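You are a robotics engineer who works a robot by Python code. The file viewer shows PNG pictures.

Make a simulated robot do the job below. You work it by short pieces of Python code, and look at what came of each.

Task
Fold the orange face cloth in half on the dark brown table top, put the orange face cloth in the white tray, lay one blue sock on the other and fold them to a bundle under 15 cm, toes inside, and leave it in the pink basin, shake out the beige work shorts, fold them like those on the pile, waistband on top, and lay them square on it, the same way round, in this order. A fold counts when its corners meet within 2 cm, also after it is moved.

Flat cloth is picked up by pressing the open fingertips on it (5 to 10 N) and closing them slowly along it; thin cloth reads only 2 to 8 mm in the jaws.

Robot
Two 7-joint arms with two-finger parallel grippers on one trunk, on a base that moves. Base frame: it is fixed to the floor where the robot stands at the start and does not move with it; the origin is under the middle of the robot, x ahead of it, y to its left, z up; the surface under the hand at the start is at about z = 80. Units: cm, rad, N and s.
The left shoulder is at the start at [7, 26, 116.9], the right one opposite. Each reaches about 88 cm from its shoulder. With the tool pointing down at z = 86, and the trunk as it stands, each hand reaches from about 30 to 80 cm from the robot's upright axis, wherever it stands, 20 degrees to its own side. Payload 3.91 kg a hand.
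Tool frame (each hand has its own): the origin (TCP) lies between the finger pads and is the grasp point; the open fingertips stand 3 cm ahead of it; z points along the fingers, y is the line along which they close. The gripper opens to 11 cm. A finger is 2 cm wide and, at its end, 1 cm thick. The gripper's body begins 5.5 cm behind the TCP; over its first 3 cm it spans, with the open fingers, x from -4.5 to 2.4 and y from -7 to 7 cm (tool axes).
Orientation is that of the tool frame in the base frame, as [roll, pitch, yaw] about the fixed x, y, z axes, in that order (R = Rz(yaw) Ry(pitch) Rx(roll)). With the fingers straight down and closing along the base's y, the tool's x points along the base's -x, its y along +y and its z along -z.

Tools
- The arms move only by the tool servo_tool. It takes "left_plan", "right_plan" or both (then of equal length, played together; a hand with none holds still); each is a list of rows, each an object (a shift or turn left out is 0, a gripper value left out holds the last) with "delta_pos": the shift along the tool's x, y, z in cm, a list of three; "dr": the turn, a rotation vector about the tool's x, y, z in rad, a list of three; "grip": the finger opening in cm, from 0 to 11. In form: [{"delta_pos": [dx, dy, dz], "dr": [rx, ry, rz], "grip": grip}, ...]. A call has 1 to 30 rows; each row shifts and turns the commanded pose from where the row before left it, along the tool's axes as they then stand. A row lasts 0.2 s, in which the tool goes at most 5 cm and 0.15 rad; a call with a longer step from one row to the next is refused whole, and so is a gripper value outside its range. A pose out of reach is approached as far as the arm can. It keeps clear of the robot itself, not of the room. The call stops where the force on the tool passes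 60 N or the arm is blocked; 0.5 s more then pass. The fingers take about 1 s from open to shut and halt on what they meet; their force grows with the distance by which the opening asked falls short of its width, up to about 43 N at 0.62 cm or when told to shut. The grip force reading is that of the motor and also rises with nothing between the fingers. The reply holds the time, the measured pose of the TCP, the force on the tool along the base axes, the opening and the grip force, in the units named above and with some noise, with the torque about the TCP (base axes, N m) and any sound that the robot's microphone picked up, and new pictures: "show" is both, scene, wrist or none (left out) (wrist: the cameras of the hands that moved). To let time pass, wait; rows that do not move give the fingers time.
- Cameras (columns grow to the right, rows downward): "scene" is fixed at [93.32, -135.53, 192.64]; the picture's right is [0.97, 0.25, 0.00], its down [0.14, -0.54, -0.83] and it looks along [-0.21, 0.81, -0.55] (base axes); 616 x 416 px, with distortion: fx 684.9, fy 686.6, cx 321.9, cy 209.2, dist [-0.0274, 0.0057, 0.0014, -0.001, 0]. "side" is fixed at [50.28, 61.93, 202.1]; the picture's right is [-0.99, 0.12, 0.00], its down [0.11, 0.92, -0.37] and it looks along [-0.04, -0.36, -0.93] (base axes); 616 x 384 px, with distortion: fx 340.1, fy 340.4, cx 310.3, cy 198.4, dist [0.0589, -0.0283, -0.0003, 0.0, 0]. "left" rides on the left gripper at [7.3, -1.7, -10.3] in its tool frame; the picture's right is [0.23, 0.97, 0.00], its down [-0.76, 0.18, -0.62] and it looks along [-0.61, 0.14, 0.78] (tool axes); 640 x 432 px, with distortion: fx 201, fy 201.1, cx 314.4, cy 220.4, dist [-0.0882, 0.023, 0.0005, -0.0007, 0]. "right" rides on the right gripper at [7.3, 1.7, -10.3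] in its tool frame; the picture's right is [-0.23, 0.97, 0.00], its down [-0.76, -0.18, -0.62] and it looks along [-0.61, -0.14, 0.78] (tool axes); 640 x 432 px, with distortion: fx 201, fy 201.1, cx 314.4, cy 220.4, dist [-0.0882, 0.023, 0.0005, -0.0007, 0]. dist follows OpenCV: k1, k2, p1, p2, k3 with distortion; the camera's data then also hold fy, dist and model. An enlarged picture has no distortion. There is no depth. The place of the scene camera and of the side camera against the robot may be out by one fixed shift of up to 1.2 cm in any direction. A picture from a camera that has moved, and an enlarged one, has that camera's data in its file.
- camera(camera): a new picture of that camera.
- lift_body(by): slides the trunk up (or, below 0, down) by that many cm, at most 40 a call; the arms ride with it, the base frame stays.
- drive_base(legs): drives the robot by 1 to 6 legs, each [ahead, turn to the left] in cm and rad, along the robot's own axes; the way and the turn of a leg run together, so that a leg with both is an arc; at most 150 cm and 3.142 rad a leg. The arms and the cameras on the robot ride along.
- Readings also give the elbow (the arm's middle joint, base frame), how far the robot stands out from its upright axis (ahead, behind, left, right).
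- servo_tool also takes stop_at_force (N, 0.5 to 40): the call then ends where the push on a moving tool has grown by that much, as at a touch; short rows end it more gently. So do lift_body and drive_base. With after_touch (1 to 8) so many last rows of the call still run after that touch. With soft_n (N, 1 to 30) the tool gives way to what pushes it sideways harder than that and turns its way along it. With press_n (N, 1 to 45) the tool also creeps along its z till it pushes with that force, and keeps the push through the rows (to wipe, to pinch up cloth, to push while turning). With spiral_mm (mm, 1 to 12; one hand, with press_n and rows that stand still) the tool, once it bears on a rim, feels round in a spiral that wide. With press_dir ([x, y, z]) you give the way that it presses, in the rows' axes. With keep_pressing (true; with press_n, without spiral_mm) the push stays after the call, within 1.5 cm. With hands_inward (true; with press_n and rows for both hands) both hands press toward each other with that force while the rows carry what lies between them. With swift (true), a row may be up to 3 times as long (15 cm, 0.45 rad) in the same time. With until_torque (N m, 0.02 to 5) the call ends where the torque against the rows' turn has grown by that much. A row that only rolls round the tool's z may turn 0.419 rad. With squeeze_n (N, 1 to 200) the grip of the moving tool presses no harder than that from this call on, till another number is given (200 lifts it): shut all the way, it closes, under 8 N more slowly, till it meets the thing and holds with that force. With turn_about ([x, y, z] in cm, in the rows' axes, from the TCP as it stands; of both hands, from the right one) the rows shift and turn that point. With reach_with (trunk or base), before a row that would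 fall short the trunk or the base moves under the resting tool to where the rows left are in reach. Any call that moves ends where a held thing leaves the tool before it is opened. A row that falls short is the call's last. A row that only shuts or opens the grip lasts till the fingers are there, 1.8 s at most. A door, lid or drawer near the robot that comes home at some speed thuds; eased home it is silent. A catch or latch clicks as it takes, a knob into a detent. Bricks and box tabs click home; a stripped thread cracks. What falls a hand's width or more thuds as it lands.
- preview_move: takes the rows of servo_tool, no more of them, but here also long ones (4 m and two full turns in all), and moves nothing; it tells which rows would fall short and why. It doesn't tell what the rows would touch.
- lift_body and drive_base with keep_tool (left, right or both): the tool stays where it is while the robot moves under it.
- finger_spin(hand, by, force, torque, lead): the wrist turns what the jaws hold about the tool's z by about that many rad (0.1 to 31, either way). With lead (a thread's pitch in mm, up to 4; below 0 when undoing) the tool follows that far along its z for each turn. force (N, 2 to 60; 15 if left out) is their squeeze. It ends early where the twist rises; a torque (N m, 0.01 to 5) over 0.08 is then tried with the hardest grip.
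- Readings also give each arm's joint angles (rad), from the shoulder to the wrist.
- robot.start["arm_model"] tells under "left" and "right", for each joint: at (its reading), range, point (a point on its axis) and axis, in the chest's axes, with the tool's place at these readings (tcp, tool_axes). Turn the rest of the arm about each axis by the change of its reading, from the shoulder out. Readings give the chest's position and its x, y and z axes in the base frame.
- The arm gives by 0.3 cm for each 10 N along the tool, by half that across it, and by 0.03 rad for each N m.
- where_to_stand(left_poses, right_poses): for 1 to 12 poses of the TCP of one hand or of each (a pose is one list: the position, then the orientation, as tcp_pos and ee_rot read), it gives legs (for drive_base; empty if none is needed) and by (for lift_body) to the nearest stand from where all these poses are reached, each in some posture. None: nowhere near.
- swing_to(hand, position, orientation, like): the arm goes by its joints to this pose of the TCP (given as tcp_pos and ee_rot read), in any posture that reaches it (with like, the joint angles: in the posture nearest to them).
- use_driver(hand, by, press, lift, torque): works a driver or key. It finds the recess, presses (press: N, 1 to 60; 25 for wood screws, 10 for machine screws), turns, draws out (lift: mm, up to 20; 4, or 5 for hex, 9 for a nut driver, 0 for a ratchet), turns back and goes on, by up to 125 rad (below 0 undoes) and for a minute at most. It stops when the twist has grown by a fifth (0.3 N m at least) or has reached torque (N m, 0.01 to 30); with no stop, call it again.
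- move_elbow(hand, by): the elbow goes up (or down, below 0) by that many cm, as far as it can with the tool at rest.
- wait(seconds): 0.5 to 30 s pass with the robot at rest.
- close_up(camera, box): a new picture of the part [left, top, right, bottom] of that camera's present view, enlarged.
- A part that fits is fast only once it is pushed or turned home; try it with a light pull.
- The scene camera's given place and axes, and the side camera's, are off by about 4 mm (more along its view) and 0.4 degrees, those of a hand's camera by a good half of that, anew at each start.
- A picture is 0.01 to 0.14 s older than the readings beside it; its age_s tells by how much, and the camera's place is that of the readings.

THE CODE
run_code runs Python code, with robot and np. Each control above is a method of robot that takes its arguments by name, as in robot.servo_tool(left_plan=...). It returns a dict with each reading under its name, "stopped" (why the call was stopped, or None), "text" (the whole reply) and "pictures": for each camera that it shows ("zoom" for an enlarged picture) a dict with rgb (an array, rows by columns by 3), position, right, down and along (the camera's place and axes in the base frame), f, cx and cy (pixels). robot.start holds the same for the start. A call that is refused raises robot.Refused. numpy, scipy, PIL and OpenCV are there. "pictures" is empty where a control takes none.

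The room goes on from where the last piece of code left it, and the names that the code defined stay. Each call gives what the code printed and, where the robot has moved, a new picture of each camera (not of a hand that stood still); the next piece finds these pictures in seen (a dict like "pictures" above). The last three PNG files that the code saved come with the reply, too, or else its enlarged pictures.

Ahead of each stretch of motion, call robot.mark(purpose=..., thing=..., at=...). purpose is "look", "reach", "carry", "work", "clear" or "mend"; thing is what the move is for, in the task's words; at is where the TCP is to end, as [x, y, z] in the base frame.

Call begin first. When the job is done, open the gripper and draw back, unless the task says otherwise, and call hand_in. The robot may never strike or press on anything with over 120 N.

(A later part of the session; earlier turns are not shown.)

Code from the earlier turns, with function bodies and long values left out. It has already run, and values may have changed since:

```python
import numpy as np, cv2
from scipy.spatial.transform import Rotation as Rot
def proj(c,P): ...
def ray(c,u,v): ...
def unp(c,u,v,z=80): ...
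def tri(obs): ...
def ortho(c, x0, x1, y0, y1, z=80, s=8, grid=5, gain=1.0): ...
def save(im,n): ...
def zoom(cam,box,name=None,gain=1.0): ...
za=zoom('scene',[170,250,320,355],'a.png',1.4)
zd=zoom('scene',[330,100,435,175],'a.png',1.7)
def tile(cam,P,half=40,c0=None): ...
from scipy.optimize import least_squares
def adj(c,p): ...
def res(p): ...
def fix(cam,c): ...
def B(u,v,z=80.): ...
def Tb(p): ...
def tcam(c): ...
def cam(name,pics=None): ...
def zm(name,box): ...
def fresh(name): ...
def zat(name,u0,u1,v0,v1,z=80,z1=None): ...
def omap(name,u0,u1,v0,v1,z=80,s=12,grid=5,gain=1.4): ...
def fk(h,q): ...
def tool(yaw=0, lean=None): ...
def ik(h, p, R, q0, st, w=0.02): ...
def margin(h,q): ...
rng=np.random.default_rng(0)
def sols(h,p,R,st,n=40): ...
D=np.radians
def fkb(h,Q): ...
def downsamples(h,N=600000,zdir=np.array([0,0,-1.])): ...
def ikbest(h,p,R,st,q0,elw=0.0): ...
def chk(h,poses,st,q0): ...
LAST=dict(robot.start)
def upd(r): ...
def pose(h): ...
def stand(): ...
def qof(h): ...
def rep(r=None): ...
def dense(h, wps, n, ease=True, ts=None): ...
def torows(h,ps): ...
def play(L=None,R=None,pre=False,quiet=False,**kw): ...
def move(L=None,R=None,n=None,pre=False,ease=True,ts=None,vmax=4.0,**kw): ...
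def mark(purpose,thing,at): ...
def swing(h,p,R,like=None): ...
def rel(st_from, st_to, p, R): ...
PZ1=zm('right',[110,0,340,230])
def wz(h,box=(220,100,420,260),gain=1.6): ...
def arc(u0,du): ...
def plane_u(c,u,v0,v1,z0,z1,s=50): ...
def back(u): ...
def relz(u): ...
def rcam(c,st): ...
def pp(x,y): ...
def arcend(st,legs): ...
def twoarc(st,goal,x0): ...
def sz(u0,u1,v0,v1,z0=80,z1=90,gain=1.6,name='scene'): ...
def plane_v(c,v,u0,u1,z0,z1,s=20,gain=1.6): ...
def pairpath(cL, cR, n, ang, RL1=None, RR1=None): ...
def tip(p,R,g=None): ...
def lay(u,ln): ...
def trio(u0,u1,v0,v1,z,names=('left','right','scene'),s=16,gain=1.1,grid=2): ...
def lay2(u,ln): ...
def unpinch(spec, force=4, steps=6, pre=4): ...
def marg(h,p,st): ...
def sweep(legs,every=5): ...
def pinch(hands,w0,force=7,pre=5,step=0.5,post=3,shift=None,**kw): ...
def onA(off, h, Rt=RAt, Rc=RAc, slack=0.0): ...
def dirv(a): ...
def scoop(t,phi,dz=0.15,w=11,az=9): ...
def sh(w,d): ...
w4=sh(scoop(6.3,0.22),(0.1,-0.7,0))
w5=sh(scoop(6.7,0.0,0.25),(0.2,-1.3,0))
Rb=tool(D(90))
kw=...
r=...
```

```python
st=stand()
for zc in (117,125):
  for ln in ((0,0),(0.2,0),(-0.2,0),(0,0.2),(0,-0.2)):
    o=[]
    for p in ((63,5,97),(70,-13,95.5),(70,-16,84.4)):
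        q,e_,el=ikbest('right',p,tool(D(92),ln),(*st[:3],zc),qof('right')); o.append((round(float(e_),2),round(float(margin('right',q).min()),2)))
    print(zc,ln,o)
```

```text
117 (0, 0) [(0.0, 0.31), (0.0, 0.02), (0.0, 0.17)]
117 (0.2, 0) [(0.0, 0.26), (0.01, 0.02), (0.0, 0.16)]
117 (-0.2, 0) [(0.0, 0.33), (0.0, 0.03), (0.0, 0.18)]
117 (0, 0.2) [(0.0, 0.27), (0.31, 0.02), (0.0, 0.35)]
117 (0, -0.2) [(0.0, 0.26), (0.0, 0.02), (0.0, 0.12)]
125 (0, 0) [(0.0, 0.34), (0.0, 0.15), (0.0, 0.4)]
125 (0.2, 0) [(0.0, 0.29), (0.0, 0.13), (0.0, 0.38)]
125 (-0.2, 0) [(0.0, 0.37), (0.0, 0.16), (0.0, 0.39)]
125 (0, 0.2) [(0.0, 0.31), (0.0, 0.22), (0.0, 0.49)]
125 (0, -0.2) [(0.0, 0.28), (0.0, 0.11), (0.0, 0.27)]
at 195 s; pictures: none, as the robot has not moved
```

```python
p_,R_=pose('right'); play(R=[(p_,R_,2.4)]*2,quiet=True)
r=upd(robot.lift_body(by=9)); rep(r)
kw=dict(R=[((61,5,96.3),tool(D(95)),None),((69,-14,95.5),Rb,None),((70,-17,90),None,None),((70,-17,84.4),None,None)],n=22,ts=[6,11.5,16,22],ease=False)
r=move(**kw,pre=True)
if 'every row' in r['text']:
    r=move(**kw)
    save(wz('right',(170,60,470,270),2.2),'b.png'); save(sz(58,84,-27,-8,80,92,gain=2),'c.png')
```

```text
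L [ 21.18  46.71 110.92] z [ 0.01  0.   -1.  ] yaw -73 open 2.41 gf 0.0 F [ 0.16 -0.23  0.  ] q [ 2.17  0.58 -2.12  1.9  -1.22  0.4   0.65] el [ -2.53  45.75 143.1 ]
R [48.73 19.31 96.1 ] z [-0. -0. -1.] yaw 99 open 2.55 gf 7.7 F [-0.17 -0.37 -0.4 ] q [ 1.83  0.24 -2.09  1.93 -1.06  0.08  2.38] el [ 62.79   3.92 133.8 ]
stand 10.2 -9.8 51.1 z 125.9 t 198.0
every row is in reach
{'right_plan': (np.float64(3.91), np.float64(0.013), 26)}
right joints allow a turn about the tool's z of: [1.571, -4.363]
L [ 21.19  46.63 111.03] z [ 0.01  0.   -1.  ] yaw -73 open 2.41 gf 0.2 F [ 0.06 -0.21  0.1 ] q [ 2.16  0.58 -2.12  1.9  -1.23  0.39  0.65] el [ -2.61  45.86 143.1 ]
R [ 69.97 -17.03  84.42] z [-0. -0. -1.] yaw 90 open 2.55 gf 7.0 F [-0.23 -0.16 -0.1 ] q [ 1.52  1.4  -2.15  2.   -1.   -0.25  1.42] el [ 69.16 -36.55 123.9 ]
stand 10.2 -9.8 51.1 z 126.0 t 203.7
at 205 s; pictures: scene, right, left, side, b.png, c.png
```

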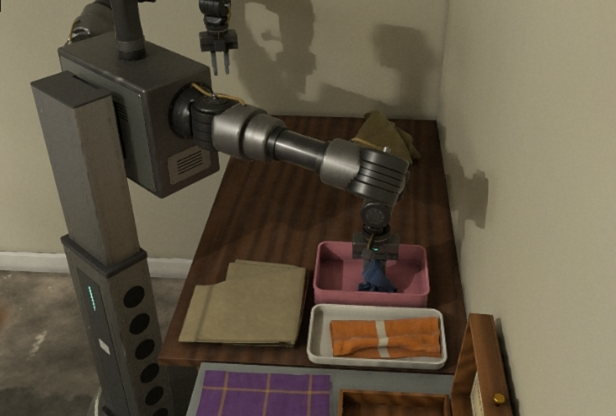

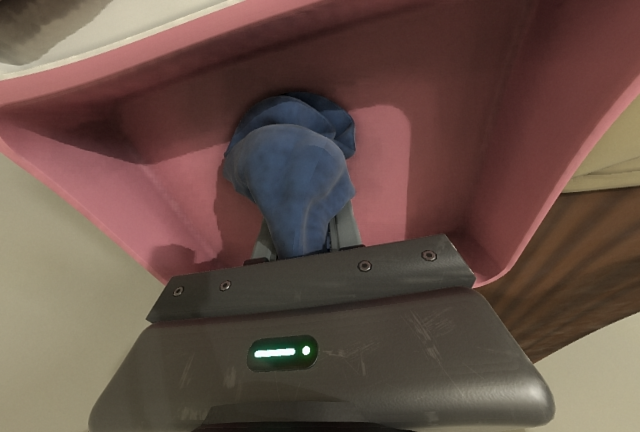

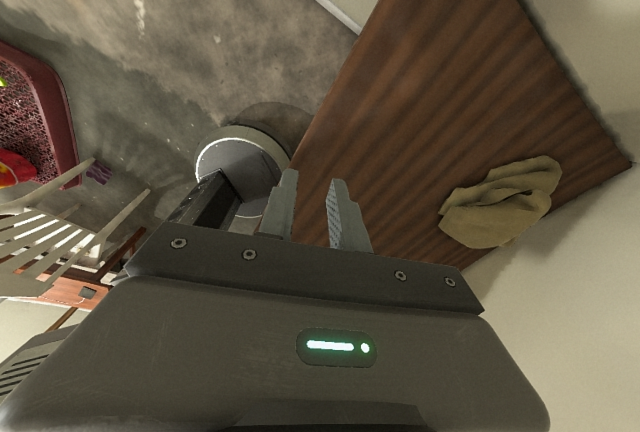

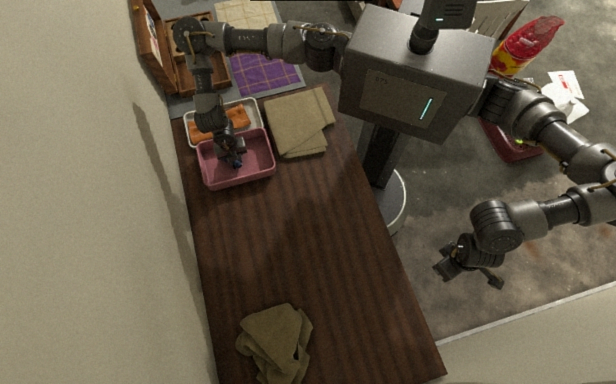

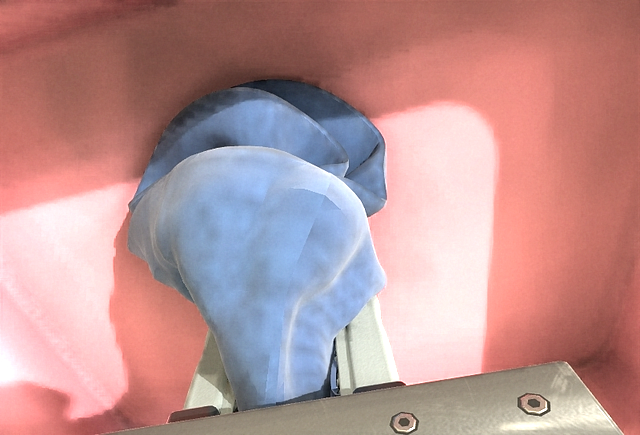

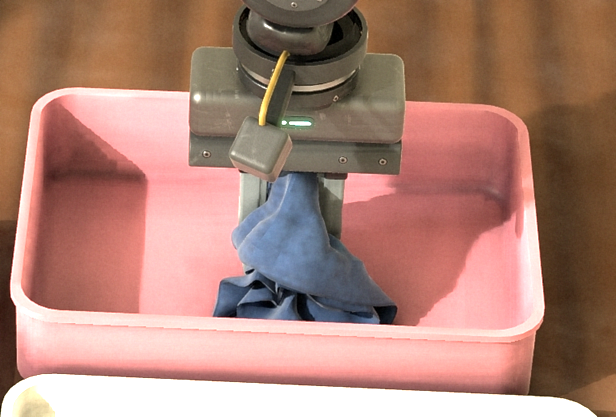

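```python
mark('clear','blue socks',(68,-12,100))
p_,R_=pose('right')
r=move(R=[(p_+[0,0,-0.4],R_,4),(p_+[0,0,-0.4],R_,9.5),(p_+[0,0,9],R_,None),((69,-13,99),R_,None)],n=20,ts=[3,10,16,20],ease=False)
save(wz('right',(170,20,470,250),2.2),'b.png'); save(sz(58,84,-27,-8,80,92,gain=2),'c.png')
save(np.hstack([omap(n,56,84,-29,-5,z=82,s=18,grid=2,gain=2.0) for n in ('side','right')]),'a.png')
```

```text
right joints allow a turn about the tool's z of: [1.222, -4.712]
L [ 21.17  46.65 111.01] z [ 0.01  0.   -1.  ] yaw -73 open 2.41 gf 0.2 F [-0.04 -0.2   0.  ] q [ 2.16  0.58 -2.12  1.9  -1.22  0.39  0.65] el [ -2.51  45.84 143.2 ]
R [ 69.   -13.04  99.12] z [ 0.  0. -1.] yaw 90 open 9.5 gf 0.0 F [ 0.12 -0.43 -0.2 ] q [ 1.97  1.39 -2.05  2.23 -1.46 -0.    1.72] el [ 69.29 -36.37 128.4 ]
stand 10.2 -9.8 51.1 z 126.1 t 209.6
at 210 s; pictures: scene, right, side, b.png, c.png, a.png
```

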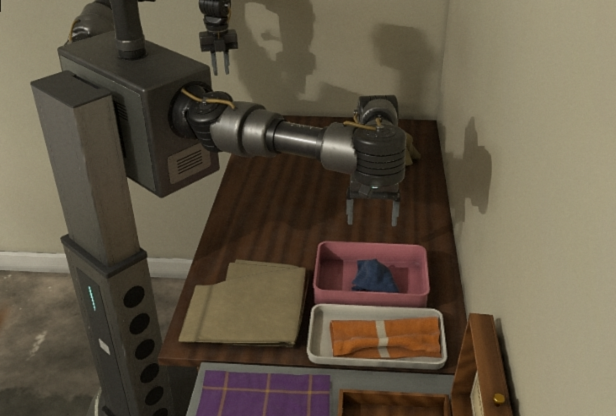

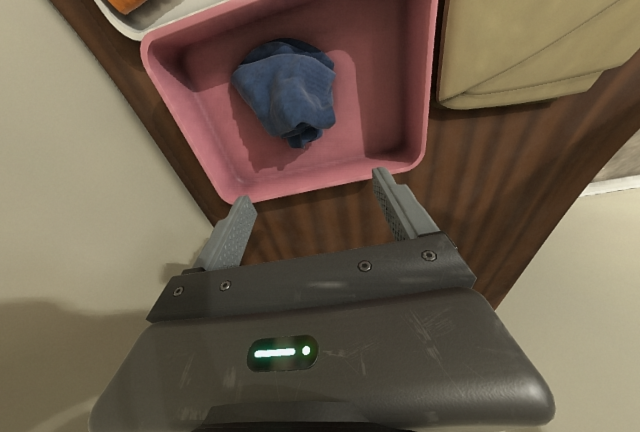

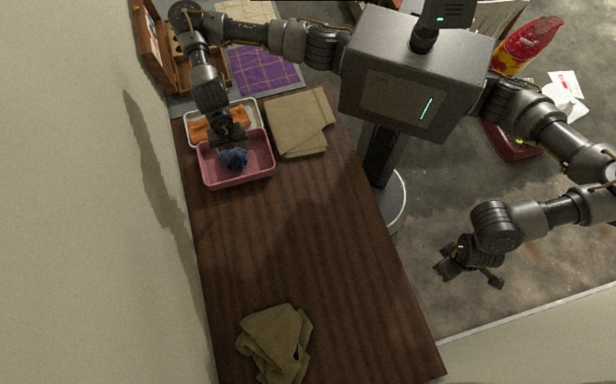

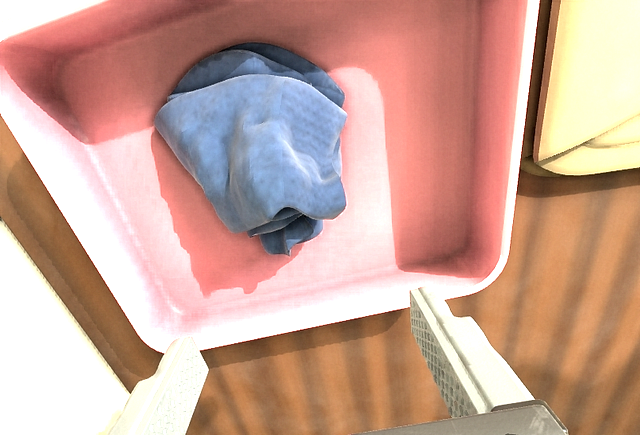

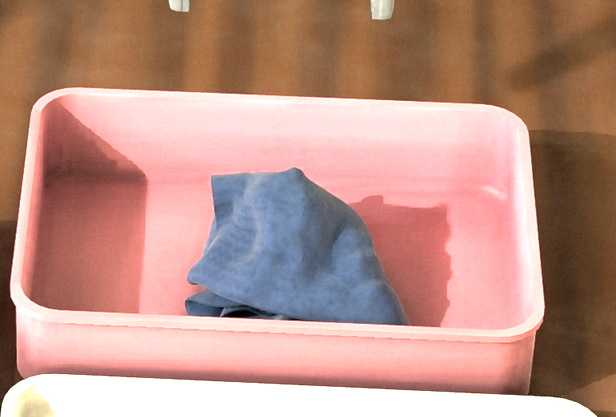

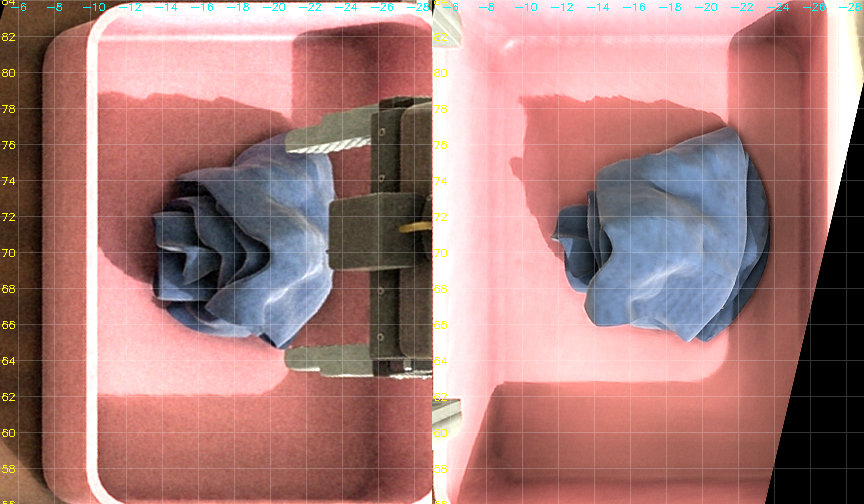

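```python
H_sc=zat('scene',57,88,36,66,80,94); H_sd=zat('side',57,88,36,66,80,94); H_l=zm('left',(430,140,580,260))
save(np.clip(H_sc['rgb']*1.9,0,255).astype(np.uint8),'a.png'); save(np.clip(H_sd['rgb']*1.9,0,255).astype(np.uint8),'b.png'); save(np.clip(H_l['rgb']*1.7,0,255).astype(np.uint8),'c.png')
```

```text
at 210 s; pictures: a.png, b.png, c.png
```

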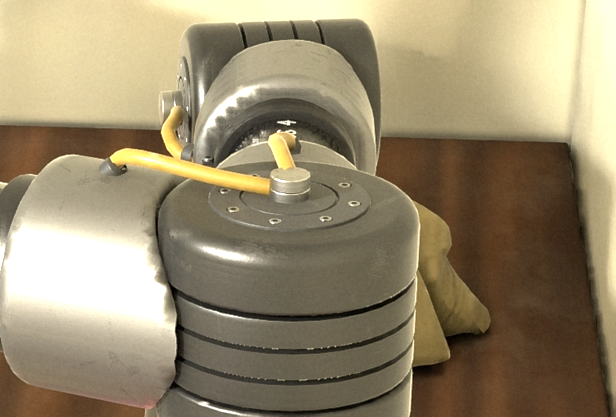

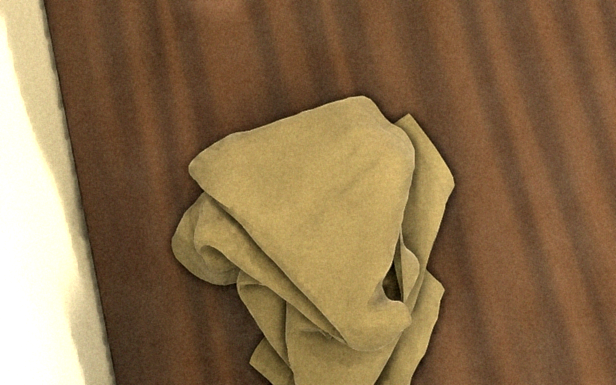

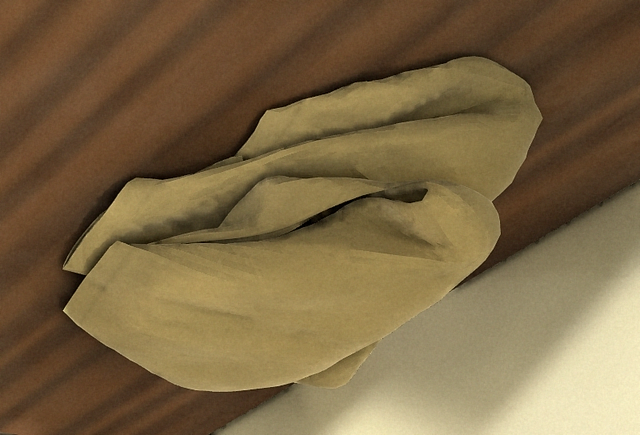

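```python
ZD=tcam(fix('scene',zd))
K={'K1':[(H_l,65,268),(H_sd,408,114),(ZD,120,335)],'K2':[(H_l,135,179),(H_sd,455,183),(ZD,86,279)],'K3':[(H_l,63,310),(H_sd,365,97),(ZD,192,367)],'K4':[(H_l,118,242),(H_sd,413,143),(ZD,129,294)],'K5':[(H_l,267,110),(H_sd,444,288)],'far corner':[(H_sd,188,165),(ZD,473,358)],'hole':[(H_l,428,195),(H_sd,395,295)]}
for k,o in K.items(): 
    p,er=tri(o); print(k,p,np.round(er,1))
print('tip',unp(H_l,490,58,81),unp(H_l,541,120,81))
def enh(im,lo=20,hi=150):
    return np.clip((im.astype(float)-lo)*255/(hi-lo),0,255).astype(np.uint8)
save(enh(zm('left',(432,175,512,229))['rgb'],10,120),'a.png'); save(enh(zm('left',(485,148,570,205))['rgb'],10,120),'b.png'); save(enh(zm('side',(270,295,325,384))['rgb'],20,150),'c.png')
```

```text
K1 [61.57 43.23 80.25] [0.3 0.2 0.3]
K2 [59.27 50.5  79.98] [0.4 0.4 0.2]
K3 [65.41 40.4  79.92] [0.3 0.4 0.6]
K4 [61.92 46.42 81.19] [0.7 0.8 0.3]
K5 [62.76 58.35 79.23] [0.2 0.2]
far corner [82.08 41.39 80.86] [0. 0.]
hole [66.56 58.08 88.01] [1.1 1.1]
tip [69.21 67.04 81.  ] [76.85 66.87 81.  ]
at 210 s; pictures: a.png, b.png, c.png
```

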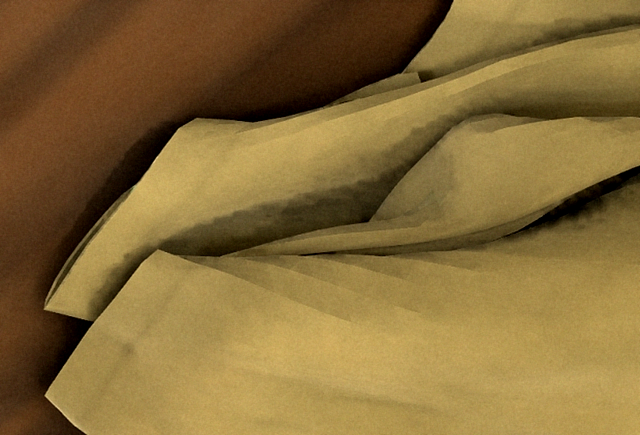

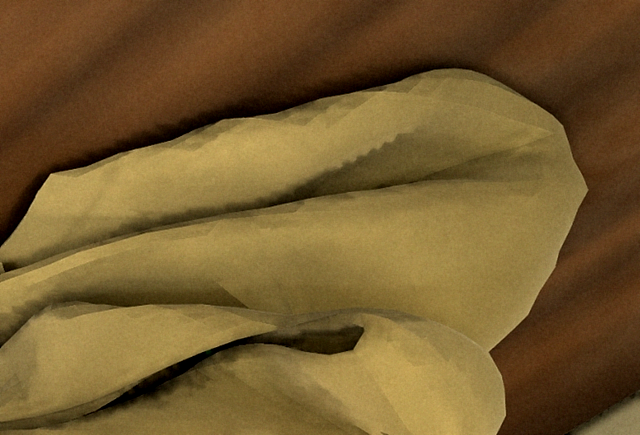

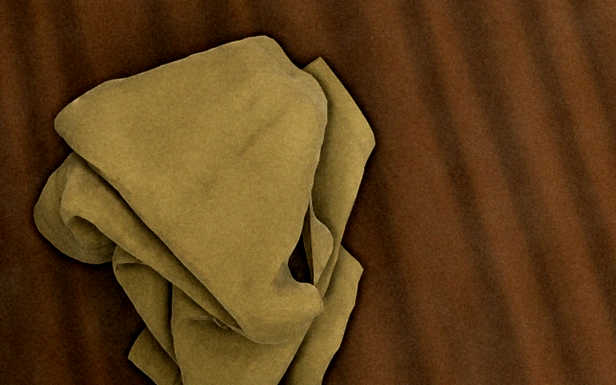

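```python
def rf(x,y,z,yaw,lean=None,st=None):
    st=st or stand(); Rz=Rot.from_euler('z',st[2]).as_matrix()
    return Rz@np.array([x,y,0.])+[st[0],st[1],z], Rz@tool(D(yaw),lean)
stP=(8,11,D(20),126)
mark('reach','beige work shorts',(62,44,84))
pl,Rl=rf(48,11,108,-95); pr,Rr=rf(44,-22,104,80)
kw=dict(L=[(pl,Rl,5.5)],R=[(pr,Rr,6)],n=12)
r=move(**kw,pre=True)
legs=twoarc(stand(),np.array(stP[:3]),[-12,0.8,33,-1.3]); print(legs)
if 'every row' in r['text']:
    r=move(**kw); sweep(legs,4)
```

```text
every row is in reach
{'left_plan': (np.float64(1.64), np.float64(0.05), 12), 'right_plan': (np.float64(2.8), np.float64(0.072), 12)}
[[24.46182378082827, 1.5337749315289761], [-1.5476006506218896, -2.0767013220975636]]
left joints allow a turn about the tool's z of: [4.712, -1.396] | right joints allow a turn about the tool's z of: [1.222, -4.712]
L [ 31.76  34.48 108.  ] z [-0.  0. -1.] yaw -44 open 5.4 gf 0.1 F [ 0.12  0.08 -0.1 ] q [ 2.03  0.26 -1.94  1.91 -1.19  0.34  1.54] el [ 10.35  42.83 141.5 ]
R [ 54.9  10.6 103.9] z [-0. -0. -1.] yaw 131 open 6.1 gf 0.0 F [-0.19 -0.47  0.  ] q [ 1.96  0.57 -1.97  2.18 -1.24  0.17  1.75] el [ 68.52  -7.33 137.5 ]
stand 10.2 -9.8 51.1 z 126.0 t 212.5
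[10.2 -9.8 51.1] col 14.6 L tcp/cam/el [32. 34.] [25. 41.] [10. 43.] R [55. 11.] [61.  3.] [69. -7.]
[12.6 -5.6 68.7] col 20.2 L tcp/cam/el [20. 43.] [11. 47.] [-3. 45.] R [49. 27.] [57. 22.] [67. 14.]
[13.7 -0.8 86.3] col 23.8 L tcp/cam/el [ 6. 48.] [-4. 49.] [-16.  42.] R [39. 42.] [48. 39.] [60. 35.]
[ 13.3   4.  103.8] col 27.5 L tcp/cam/el [-9. 48.] [-18.  47.] [-29.  36.] R [24. 52.] [34. 53.] [47. 52.]
[ 11.4   8.5 121.4] col 29.2 L tcp/cam/el [-23.  44.] [-32.  40.] [-38.  26.] R [ 7. 58.] [16. 61.] [29. 64.]
[  8.2  12.3 139. ] col 28.0 L tcp/cam/el [-35.  35.] [-42.  29.] [-44.  14.] R [-10.  58.] [-3. 64.] [ 8. 71.]
[  8.4  12.  115.2] col 25.2 L tcp/cam/el [-22.  51.] [-31.  48.] [-39.  35.] R [10. 61.] [19. 64.] [32. 66.]
[ 8.5 11.7 91.4] col 19.4 L tcp/cam/el [-4. 59.] [-13.  60.] [-25.  52.] R [29. 56.] [39. 55.] [51. 51.]
[ 8.4 11.4 67.6] col 15.9 L tcp/cam/el [17. 60.] [ 8. 64.] [-6. 62.] R [46. 44.] [54. 39.] [64. 30.]
[ 8.3 11.2 43.8] col 11.2 L tcp/cam/el [35. 52.] [29. 60.] [15. 63.] R [55. 26.] [61. 18.] [66.  6.]
[ 8. 11. 20.] col 6.0 L tcp/cam/el [49. 38.] [47. 47.] [35. 56.] R [57.  5.] [59. -4.] [ 59. -17.]
at 213 s; pictures: scene, right, left, side
```

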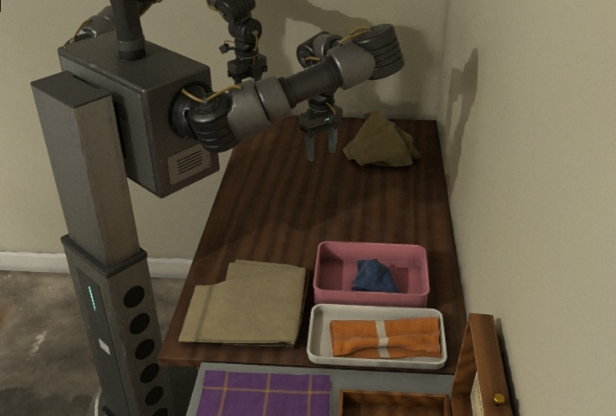

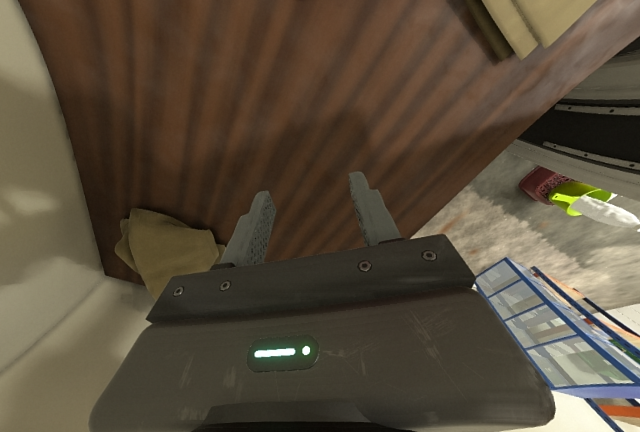

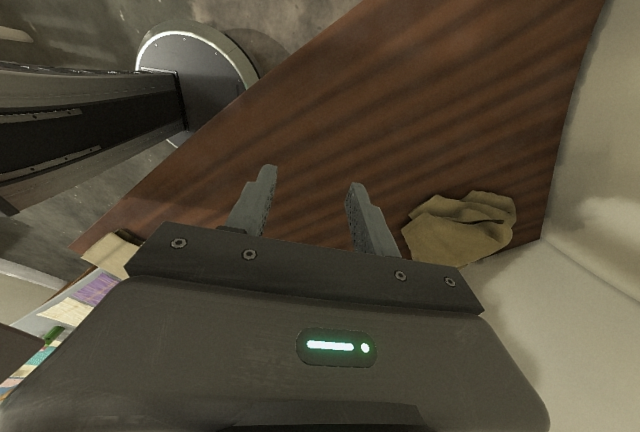

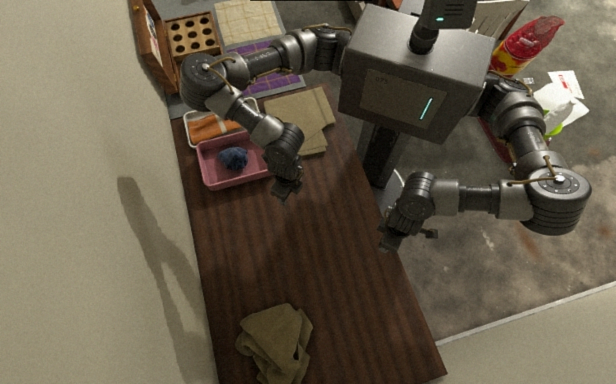

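```python
def planpath(goal,extra=None,nlegs=2,tries=25,colmax=19.5,umin=-22,verbose=True):
    st=stand(); Rs=Rot.from_euler('z',-st[2]).as_matrix()[:2,:2]; pts=[]
    for h in ('left','right'):
        p,R=pose(h)
        for w,rad in ((p,7),(p+R@[7.3,0,-10.3],3),(Tb(LAST[h+'_elbow']),7.5),(p-19*R[:,2],7)):
            pts.append((*(Rs@(w[:2]-np.array(st[:2]))),rad))
    pts+= [(7,26,9),(7,-26,9)]
    pts=np.array(pts); col=np.array([(x,y) for x in (-6,-17) for y in (-10.5,10.5)])
    def viol(tr):
        c,s=np.cos(tr[:,2:3]),np.sin(tr[:,2:3])
        cu=tr[:,0:1]+col[:,0]*c-col[:,1]*s; pv=tr[:,1:2]+pts[:,0]*s+pts[:,1]*c+pts[:,2]; pu=tr[:,0:1]+pts[:,0]*c-pts[:,1]*s+pts[:,2]
        return np.array([cu.max()-colmax,pv.max()-72,pu.max()-88,umin-tr[:,0].min(),tr[:,1].max()+28-71])
    best=None
    for k in range(tries):
        x0=np.ravel([[rng.uniform(-25,25),rng.uniform(-1.2,1.2)] for _ in range(nlegs)])
        def f(x):
            tr=arcend(st,x.reshape(-1,2)); e=tr[-1]
            return np.r_[e[:2]-goal[:2],40*(e[2]-goal[2]),2*np.maximum(viol(tr),0),0.004*x[0::2],0.12*x[1::2]]
        o=least_squares(f,x0,max_nfev=60); x=o.x
        c=np.abs(x[0::2]).sum()+25*np.abs(x[1::2]).sum()+100*np.linalg.norm(o.fun[:8])
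        if best is None or c<best[0]: best=(c,x)
    legs=[[float(a),float(b)] for a,b in best[1].reshape(-1,2)]; tr=arcend(st,legs)
    if verbose: print('legs',np.round(legs,2).tolist(),'end',tr[-1][:2],np.degrees(tr[-1][2]).round(1),'viol',viol(tr),'cost',round(best[0]))
    return legs
legs=planpath(np.array(stP[:3])); sweep(legs,5)
legs3=planpath(np.array(stP[:3]),nlegs=3,tries=15)
```

```text
legs [[-60.59, -4.23], [6.7, 3.69]] end [2.02 9.84] 20.3 viol [  0.93  -0.77 -11.98  -6.67 -29.41] cost 902
[10.2 -9.8 51.1] col 14.6 L tcp/cam/el [32. 34.] [25. 41.] [10. 43.] R [55. 11.] [61.  3.] [69. -7.]
[ -3.3 -14.9  -9.4] col -7.6 L tcp/cam/el [ 46. -12.] [48. -3.] [43. 11.] R [ 36. -44.] [ 33. -53.] [ 27. -65.]
[-14.5  -5.7 -69.9] col -6.7 L tcp/cam/el [ 12. -47.] [ 21. -45.] [ 30. -33.] R [-20. -55.] [-29. -56.] [-42. -57.]
[ -11.9    8.6 -130.5] col 7.1 L tcp/cam/el [-35. -35.] [-28. -42.] [-14. -44.] R [-57. -11.] [-63.  -3.] [-70.   8.]
[   1.7   13.3 -191. ] col 20.4 L tcp/cam/el [-47.  12.] [-50.   3.] [-45. -11.] R [-37.  43.] [-34.  52.] [-28.  64.]
[   0.2   12.9 -138.2] col 19.8 L tcp/cam/el [-28. -27.] [-23. -35.] [ -8. -39.] R [-47.  -0.] [-52.   8.] [-58.  20.]
[ -0.4  11.4 -85.3] col 9.6 L tcp/cam/el [ 14. -36.] [ 24. -36.] [ 36. -27.] R [-19. -34.] [-28. -33.] [-41. -31.]
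[  0.4  10.  -32.5] col 1.0 L tcp/cam/el [47. -6.] [53.  1.] [53. 16.] R [ 26. -32.] [ 19. -39.] [  9. -48.]
[ 2.   9.8 20.3] col 0.0 L tcp/cam/el [43. 37.] [41. 46.] [29. 55.] R [51.  4.] [53. -5.] [ 53. -18.]
legs [[-10.41, 0.62], [32.66, -0.08], [-2.9, -1.08]] end [ 8. 11.] 20.0 viol [ -0.19   0.   -11.98 -28.48 -29.85] cost 91
at 213 s; pictures: none, as the robot has not moved
```

```python
legs=[[-11.5,0.6],[30.6,-0.1],[0,-1.04]]
sweep(legs,10)
tr=arcend(stand(),legs)
if abs(tr[-1][0]-8)<2.5 and abs(tr[-1][1]-10)<2.5:
    r=upd(robot.drive_base(legs=legs)); rep(r)
```

```text
[10.2 -9.8 51.1] col 14.6 L tcp/cam/el [32. 34.] [25. 41.] [10. 43.] R [55. 11.] [61.  3.] [69. -7.]
[  7.3 -14.7  68.3] col 14.8 L tcp/cam/el [15. 34.] [ 6. 38.] [-8. 36.] R [44. 18.] [52. 13.] [62.  5.]
[  6.  -20.3  85.5] col 16.0 L tcp/cam/el [-1. 28.] [-11.  30.] [-24.  23.] R [31. 22.] [41. 19.] [53. 15.]
[ 7.6 -5.1 82.6] col 17.2 L tcp/cam/el [ 3. 44.] [-6. 46.] [-20.  40.] R [35. 36.] [44. 33.] [56. 27.]
[ 9.9 10.  79.8] col 19.2 L tcp/cam/el [ 8. 59.] [-1. 62.] [-15.  56.] R [39. 49.] [48. 46.] [60. 40.]
[ 9.9 10.  50. ] col 14.1 L tcp/cam/el [32. 54.] [26. 61.] [11. 63.] R [55. 30.] [61. 22.] [68. 11.]
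[ 9.9 10.  20.2] col 7.9 L tcp/cam/el [51. 37.] [49. 46.] [37. 55.] R [59.  5.] [60. -5.] [ 61. -18.]
L [ 50.23  37.42 108.02] z [-0.  0. -1.] yaw -74 open 5.4 gf 0.0 F [ 0.16 -0.23  0.1 ] q [ 2.02  0.26 -1.94  1.91 -1.19  0.33  1.55] el [ 35.83  55.56 141.4 ]
R [ 58.33   5.24 103.87] z [-0. -0. -1.] yaw 101 open 6.1 gf 0.2 F [-0.31 -0.04 -0.2 ] q [ 1.96  0.57 -1.97  2.18 -1.24  0.17  1.75] el [ 61.19 -17.15 137.5 ]
stand 9.5 9.7 21.0 z 126.0 t 219.3
at 219 s; pictures: scene, right, left, side
```

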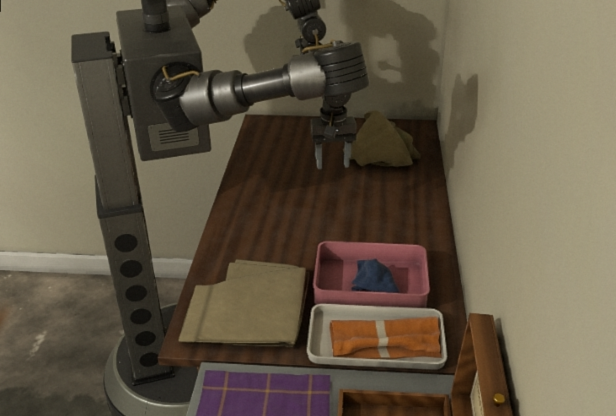

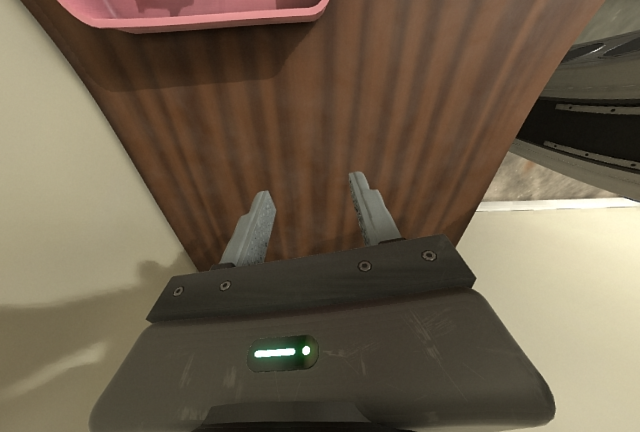

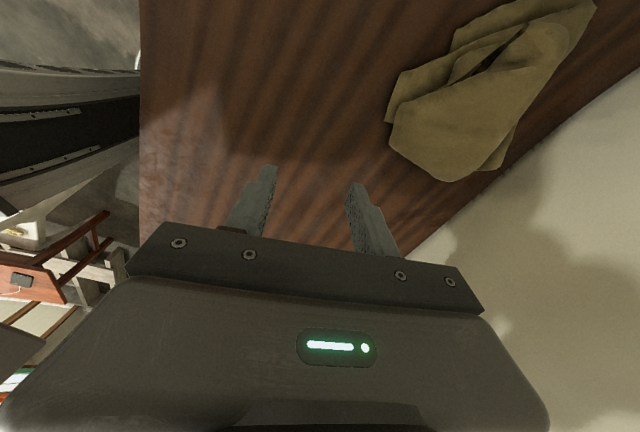

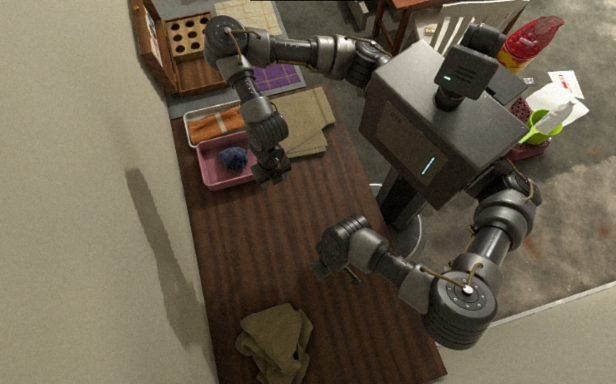

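```python
HL2=zm('left',(370,0,620,190)); save(enh(HL2['rgb'],10,130),'a.png')
save(enh(zm('left',(375,55,485,160))['rgb'],20,120),'b.png'); save(enh(zm('left',(440,0,600,100))['rgb'],15,120),'c.png')
```

```text
at 219 s; pictures: a.png, b.png, c.png
```

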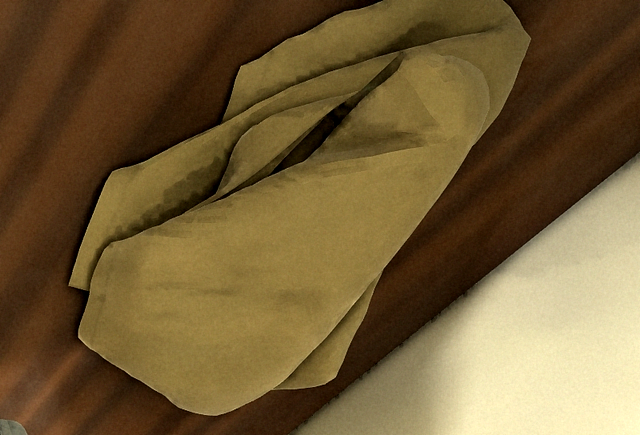

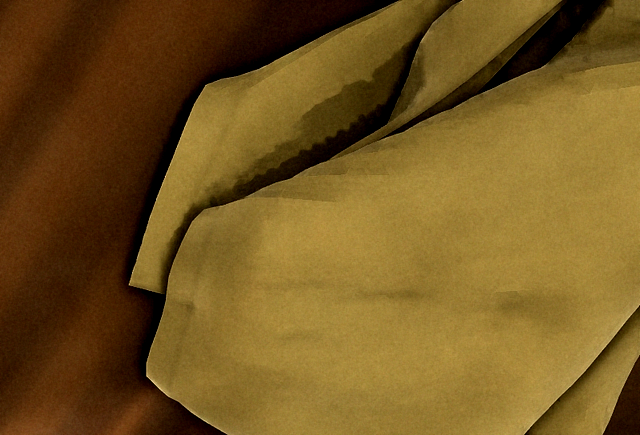

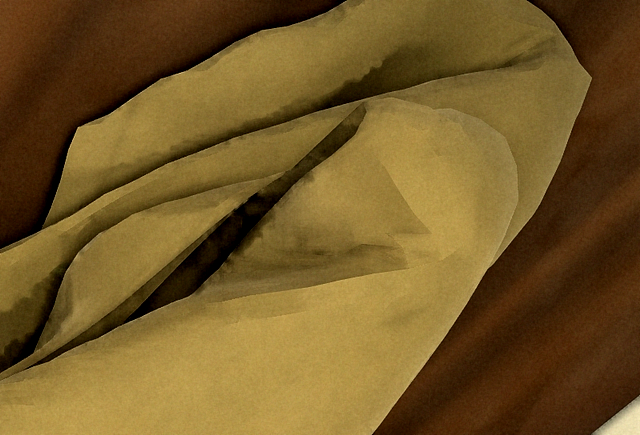

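```python
def hp(im,s=14,k=9):
    g=cv2.GaussianBlur(im.astype(np.float32).mean(2),(0,0),1.3); d=g/ (cv2.GaussianBlur(g,(0,0),s)+1)
    return np.repeat(np.clip(128+(d-1)*128*k,0,255).astype(np.uint8)[...,None],3,2)
save(np.hstack([hp(PZ1['rgb']),hp(za['rgb'])[:, :616].repeat(1,0)[:417].tolist() and np.pad(hp(za['rgb']),((0,435-za['rgb'].shape[0]),(0,0),(0,0)))]),'a.png')
save(np.hstack([hp(zm('left',(375,55,485,160))['rgb']),hp(zm('left',(430,0,590,100))['rgb'])]),'b.png')
save(np.hstack([hp(zat('scene',58,76,38,52,80,88)['rgb'])[:384],hp(zat('side',57,84,38,62,80,90)['rgb'])[:384]]),'c.png')
```

```text
at 219 s; pictures: a.png, b.png, c.png
```

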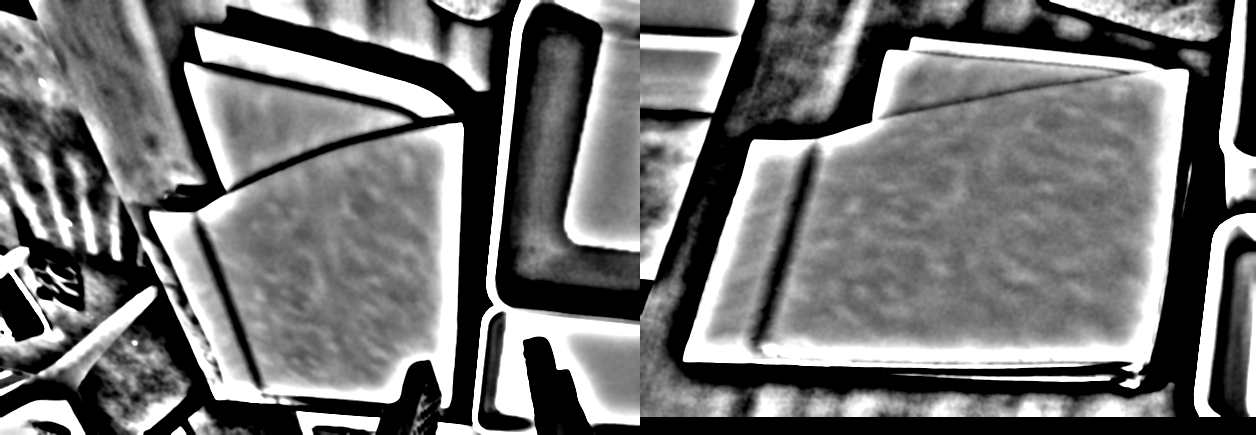

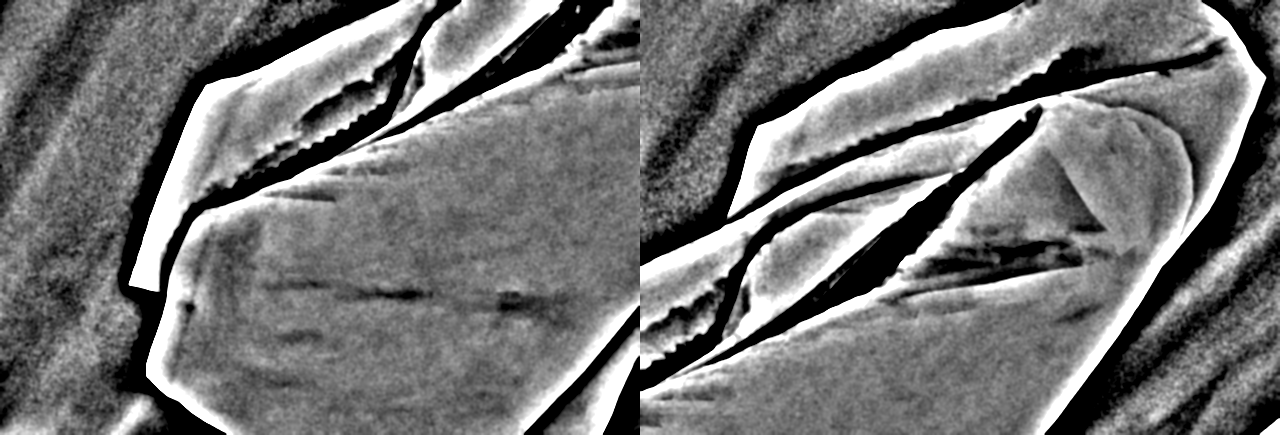

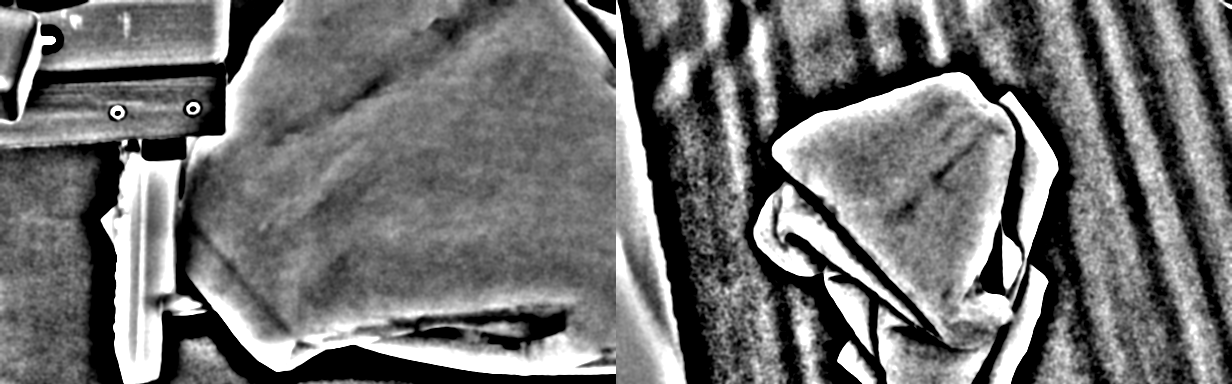

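```python
e3=dirv(28); c3=np.array([66.1,42.7,80.]); R3=tool(D(-62),tuple(0.2*e3[:2]))
mark('reach','beige work shorts',tuple(c3+[0,0,3.5]))
kw=dict(L=[tip(c3+[-3,-1.5,12],R3),tip(c3+[-0.7,-0.4,5],R3),tip(c3+[0,0,1.9],R3)],vmax=3.5)
r=move(**kw,pre=True)
if 'every row' in r['text']:
    r=move(**kw)
    save(wz('left',(170,50,490,270),1.9),'a.png'); save(sz(58,76,38,50,80,88,gain=1.9),'c.png')
```

```text
every row is in reach
{'left_plan': (np.float64(3.39), np.float64(0.051), 11)}
left joints allow a turn about the tool's z of: [4.538, -5.236]
L [65.6  42.43 84.9 ] z [ 0.18  0.1  -0.98] yaw -62 open 5.4 gf 0.1 F [-0.07 -0.39  1.3 ] q [ 1.54  0.01 -2.22  1.08 -0.91  0.06  1.29] el [ 42.58  48.7  122.9 ]
R [ 58.32   5.27 103.89] z [-0. -0. -1.] yaw 101 open 6.1 gf 0.0 F [-0.31 -0.04  0.1 ] q [ 1.96  0.57 -1.97  2.18 -1.24  0.16  1.75] el [ 61.21 -17.05 137.5 ]
stand 9.5 9.7 21.0 z 126.1 t 221.8
at 223 s; pictures: scene, left, side, a.png, c.png
```

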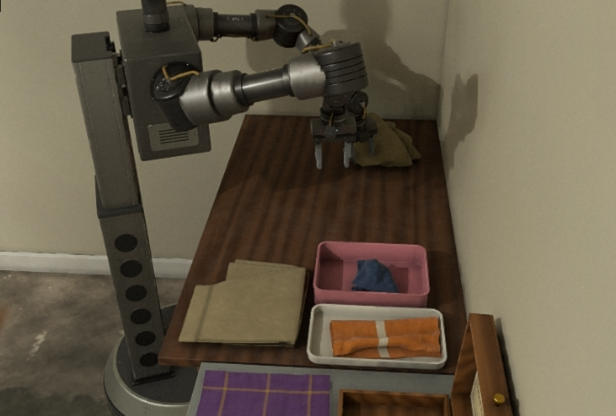

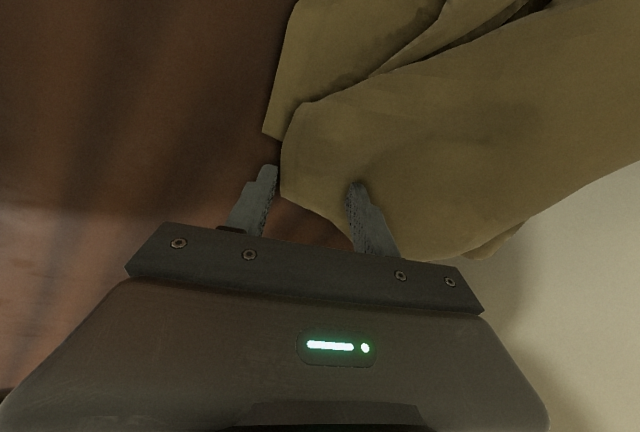

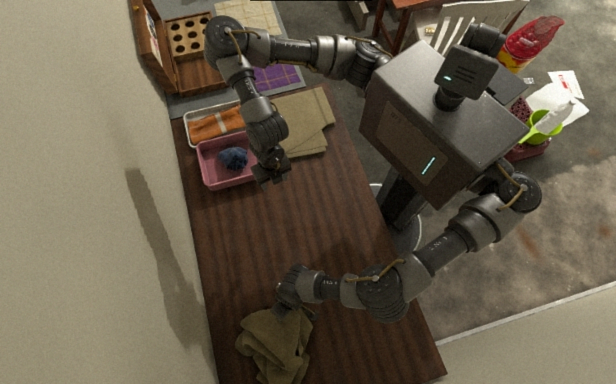

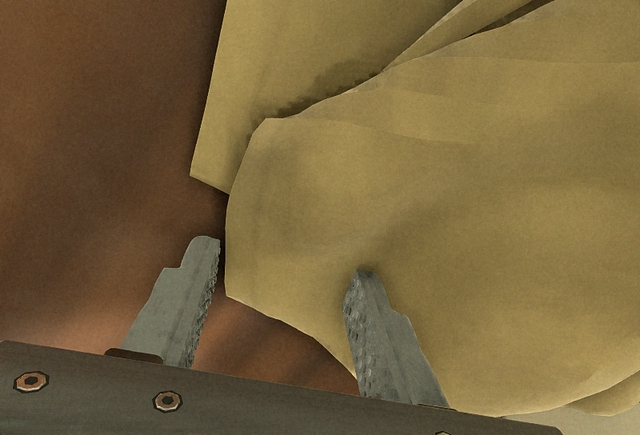

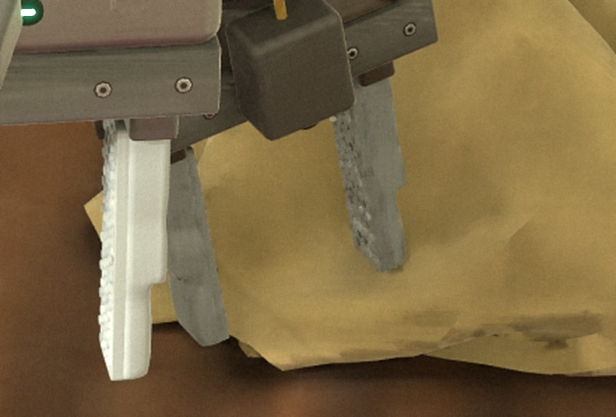

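```python
r=pinch(['left'],5.4,pre=8,step=0.6,post=5,shift={'left':tuple(1.6*e3)},force=8)
save(wz('left',(200,90,440,250),1.9),'a.png'); save(sz(60,78,38,50,80,88,gain=1.9),'c.png')
```

```text
left_mean force: [-1.67, -1.81, 7.4] | right_mean force: [-0.34, -0.1, 0.05] | left joints allow a turn about the tool's z of: [4.363, -5.061]
L [67.17 43.21 83.71] z [ 0.18  0.1  -0.98] yaw -62 open 0.74 gf 25.7 F [-2.   -1.46  7.4 ] q [ 1.49 -0.03 -2.24  0.93 -0.89  0.12  1.22] el [ 42.82  47.23 121.2 ]
R [ 58.23   5.23 103.92] z [-0. -0. -1.] yaw 101 open 6.1 gf 0.1 F [-0.31 -0.04 -0.1 ] q [ 1.96  0.57 -1.97  2.18 -1.24  0.16  1.75] el [ 61.21 -17.05 137.5 ]
stand 9.5 9.7 21.0 z 126.0 t 231.8
at 232 s; pictures: scene, left, side, a.png, c.png
```

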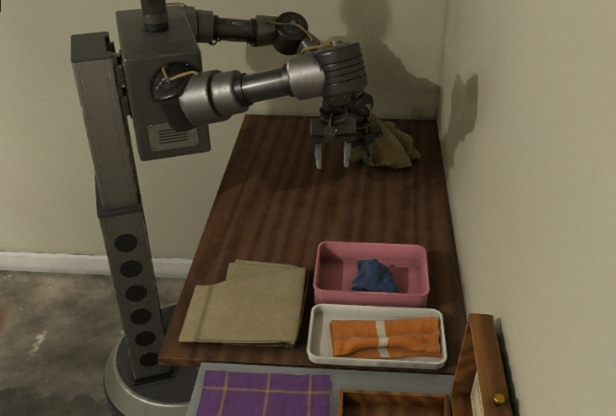

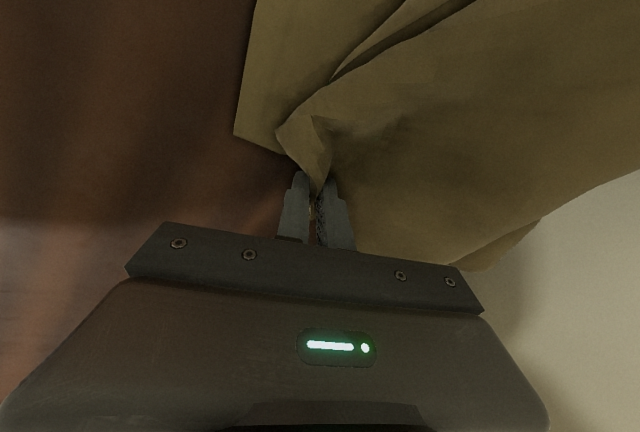

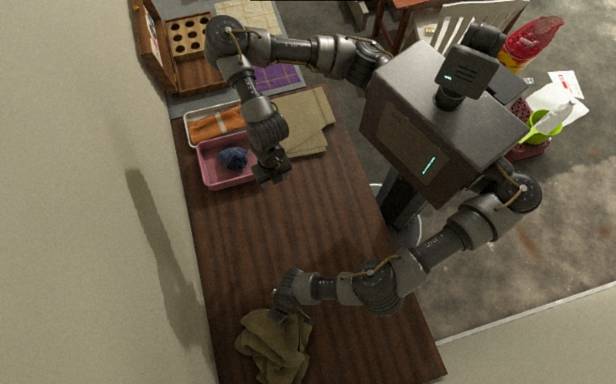

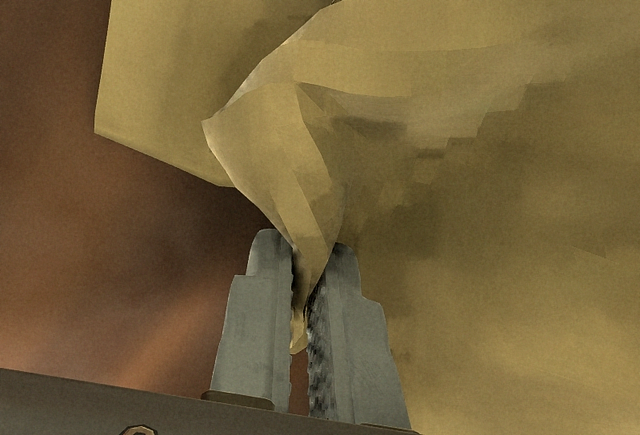

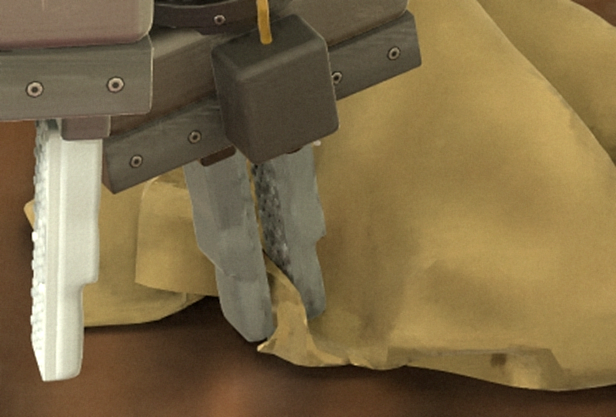

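```python
mark('work','beige work shorts',(55,31,147))
Rh=tool(D(-66),(0.45,0.15))
kw=dict(L=[((67,43.5,92),None,None),((64,42,112),tool(D(-64),(0.3,0.12)),None),((57,35,128),Rh,None)],vmax=4)
r=move(**kw,pre=True)
if 'every row' in r['text']:
    r=move(**kw)
    if not r['stopped'] and LAST['left_opening']>0.25:
        r=upd(robot.lift_body(by=16.5)); rep(r)
    save(sz(35,80,20,55,80,150,gain=1.6),'c.png')
```

```text
every row is in reach
{'left_plan': (np.float64(3.79), np.float64(0.03), 15)}
left joints allow a turn about the tool's z of: [4.887, -1.396]
L [ 57.28  35.26 127.76] z [ 0.42  0.14 -0.89] yaw -65 open 0.47 gf 14.7 F [ 0.16 -0.23 -2.1 ] q [ 2.43  0.15 -1.92  1.77 -1.19  0.33  1.67] el [ 29.25  48.65 154.  ]
R [ 58.32   5.28 103.84] z [-0. -0. -1.] yaw 101 open 6.1 gf 0.1 F [-0.96  0.28 -0.3 ] q [ 1.96  0.57 -1.97  2.18 -1.24  0.17  1.75] el [ 61.21 -17.05 137.4 ]
stand 9.5 9.7 21.0 z 126.0 t 235.4
L [ 57.4   35.27 144.2 ] z [ 0.43  0.14 -0.89] yaw -65 open 0.47 gf 14.1 F [ 0.01 -0.51 -2.3 ] q [ 2.44  0.15 -1.92  1.78 -1.18  0.32  1.68] el [ 29.27  48.75 170.6 ]
R [ 58.4    5.35 120.28] z [-0. -0. -1.] yaw 101 open 6.1 gf 0.1 F [-0.43 -0.12 -0.4 ] q [ 1.95  0.57 -1.96  2.18 -1.24  0.16  1.75] el [ 61.21 -17.05 153.9 ]
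stand 9.5 9.7 21.0 z 142.5 t 238.2
at 239 s; pictures: scene, right, left, side, c.png
```

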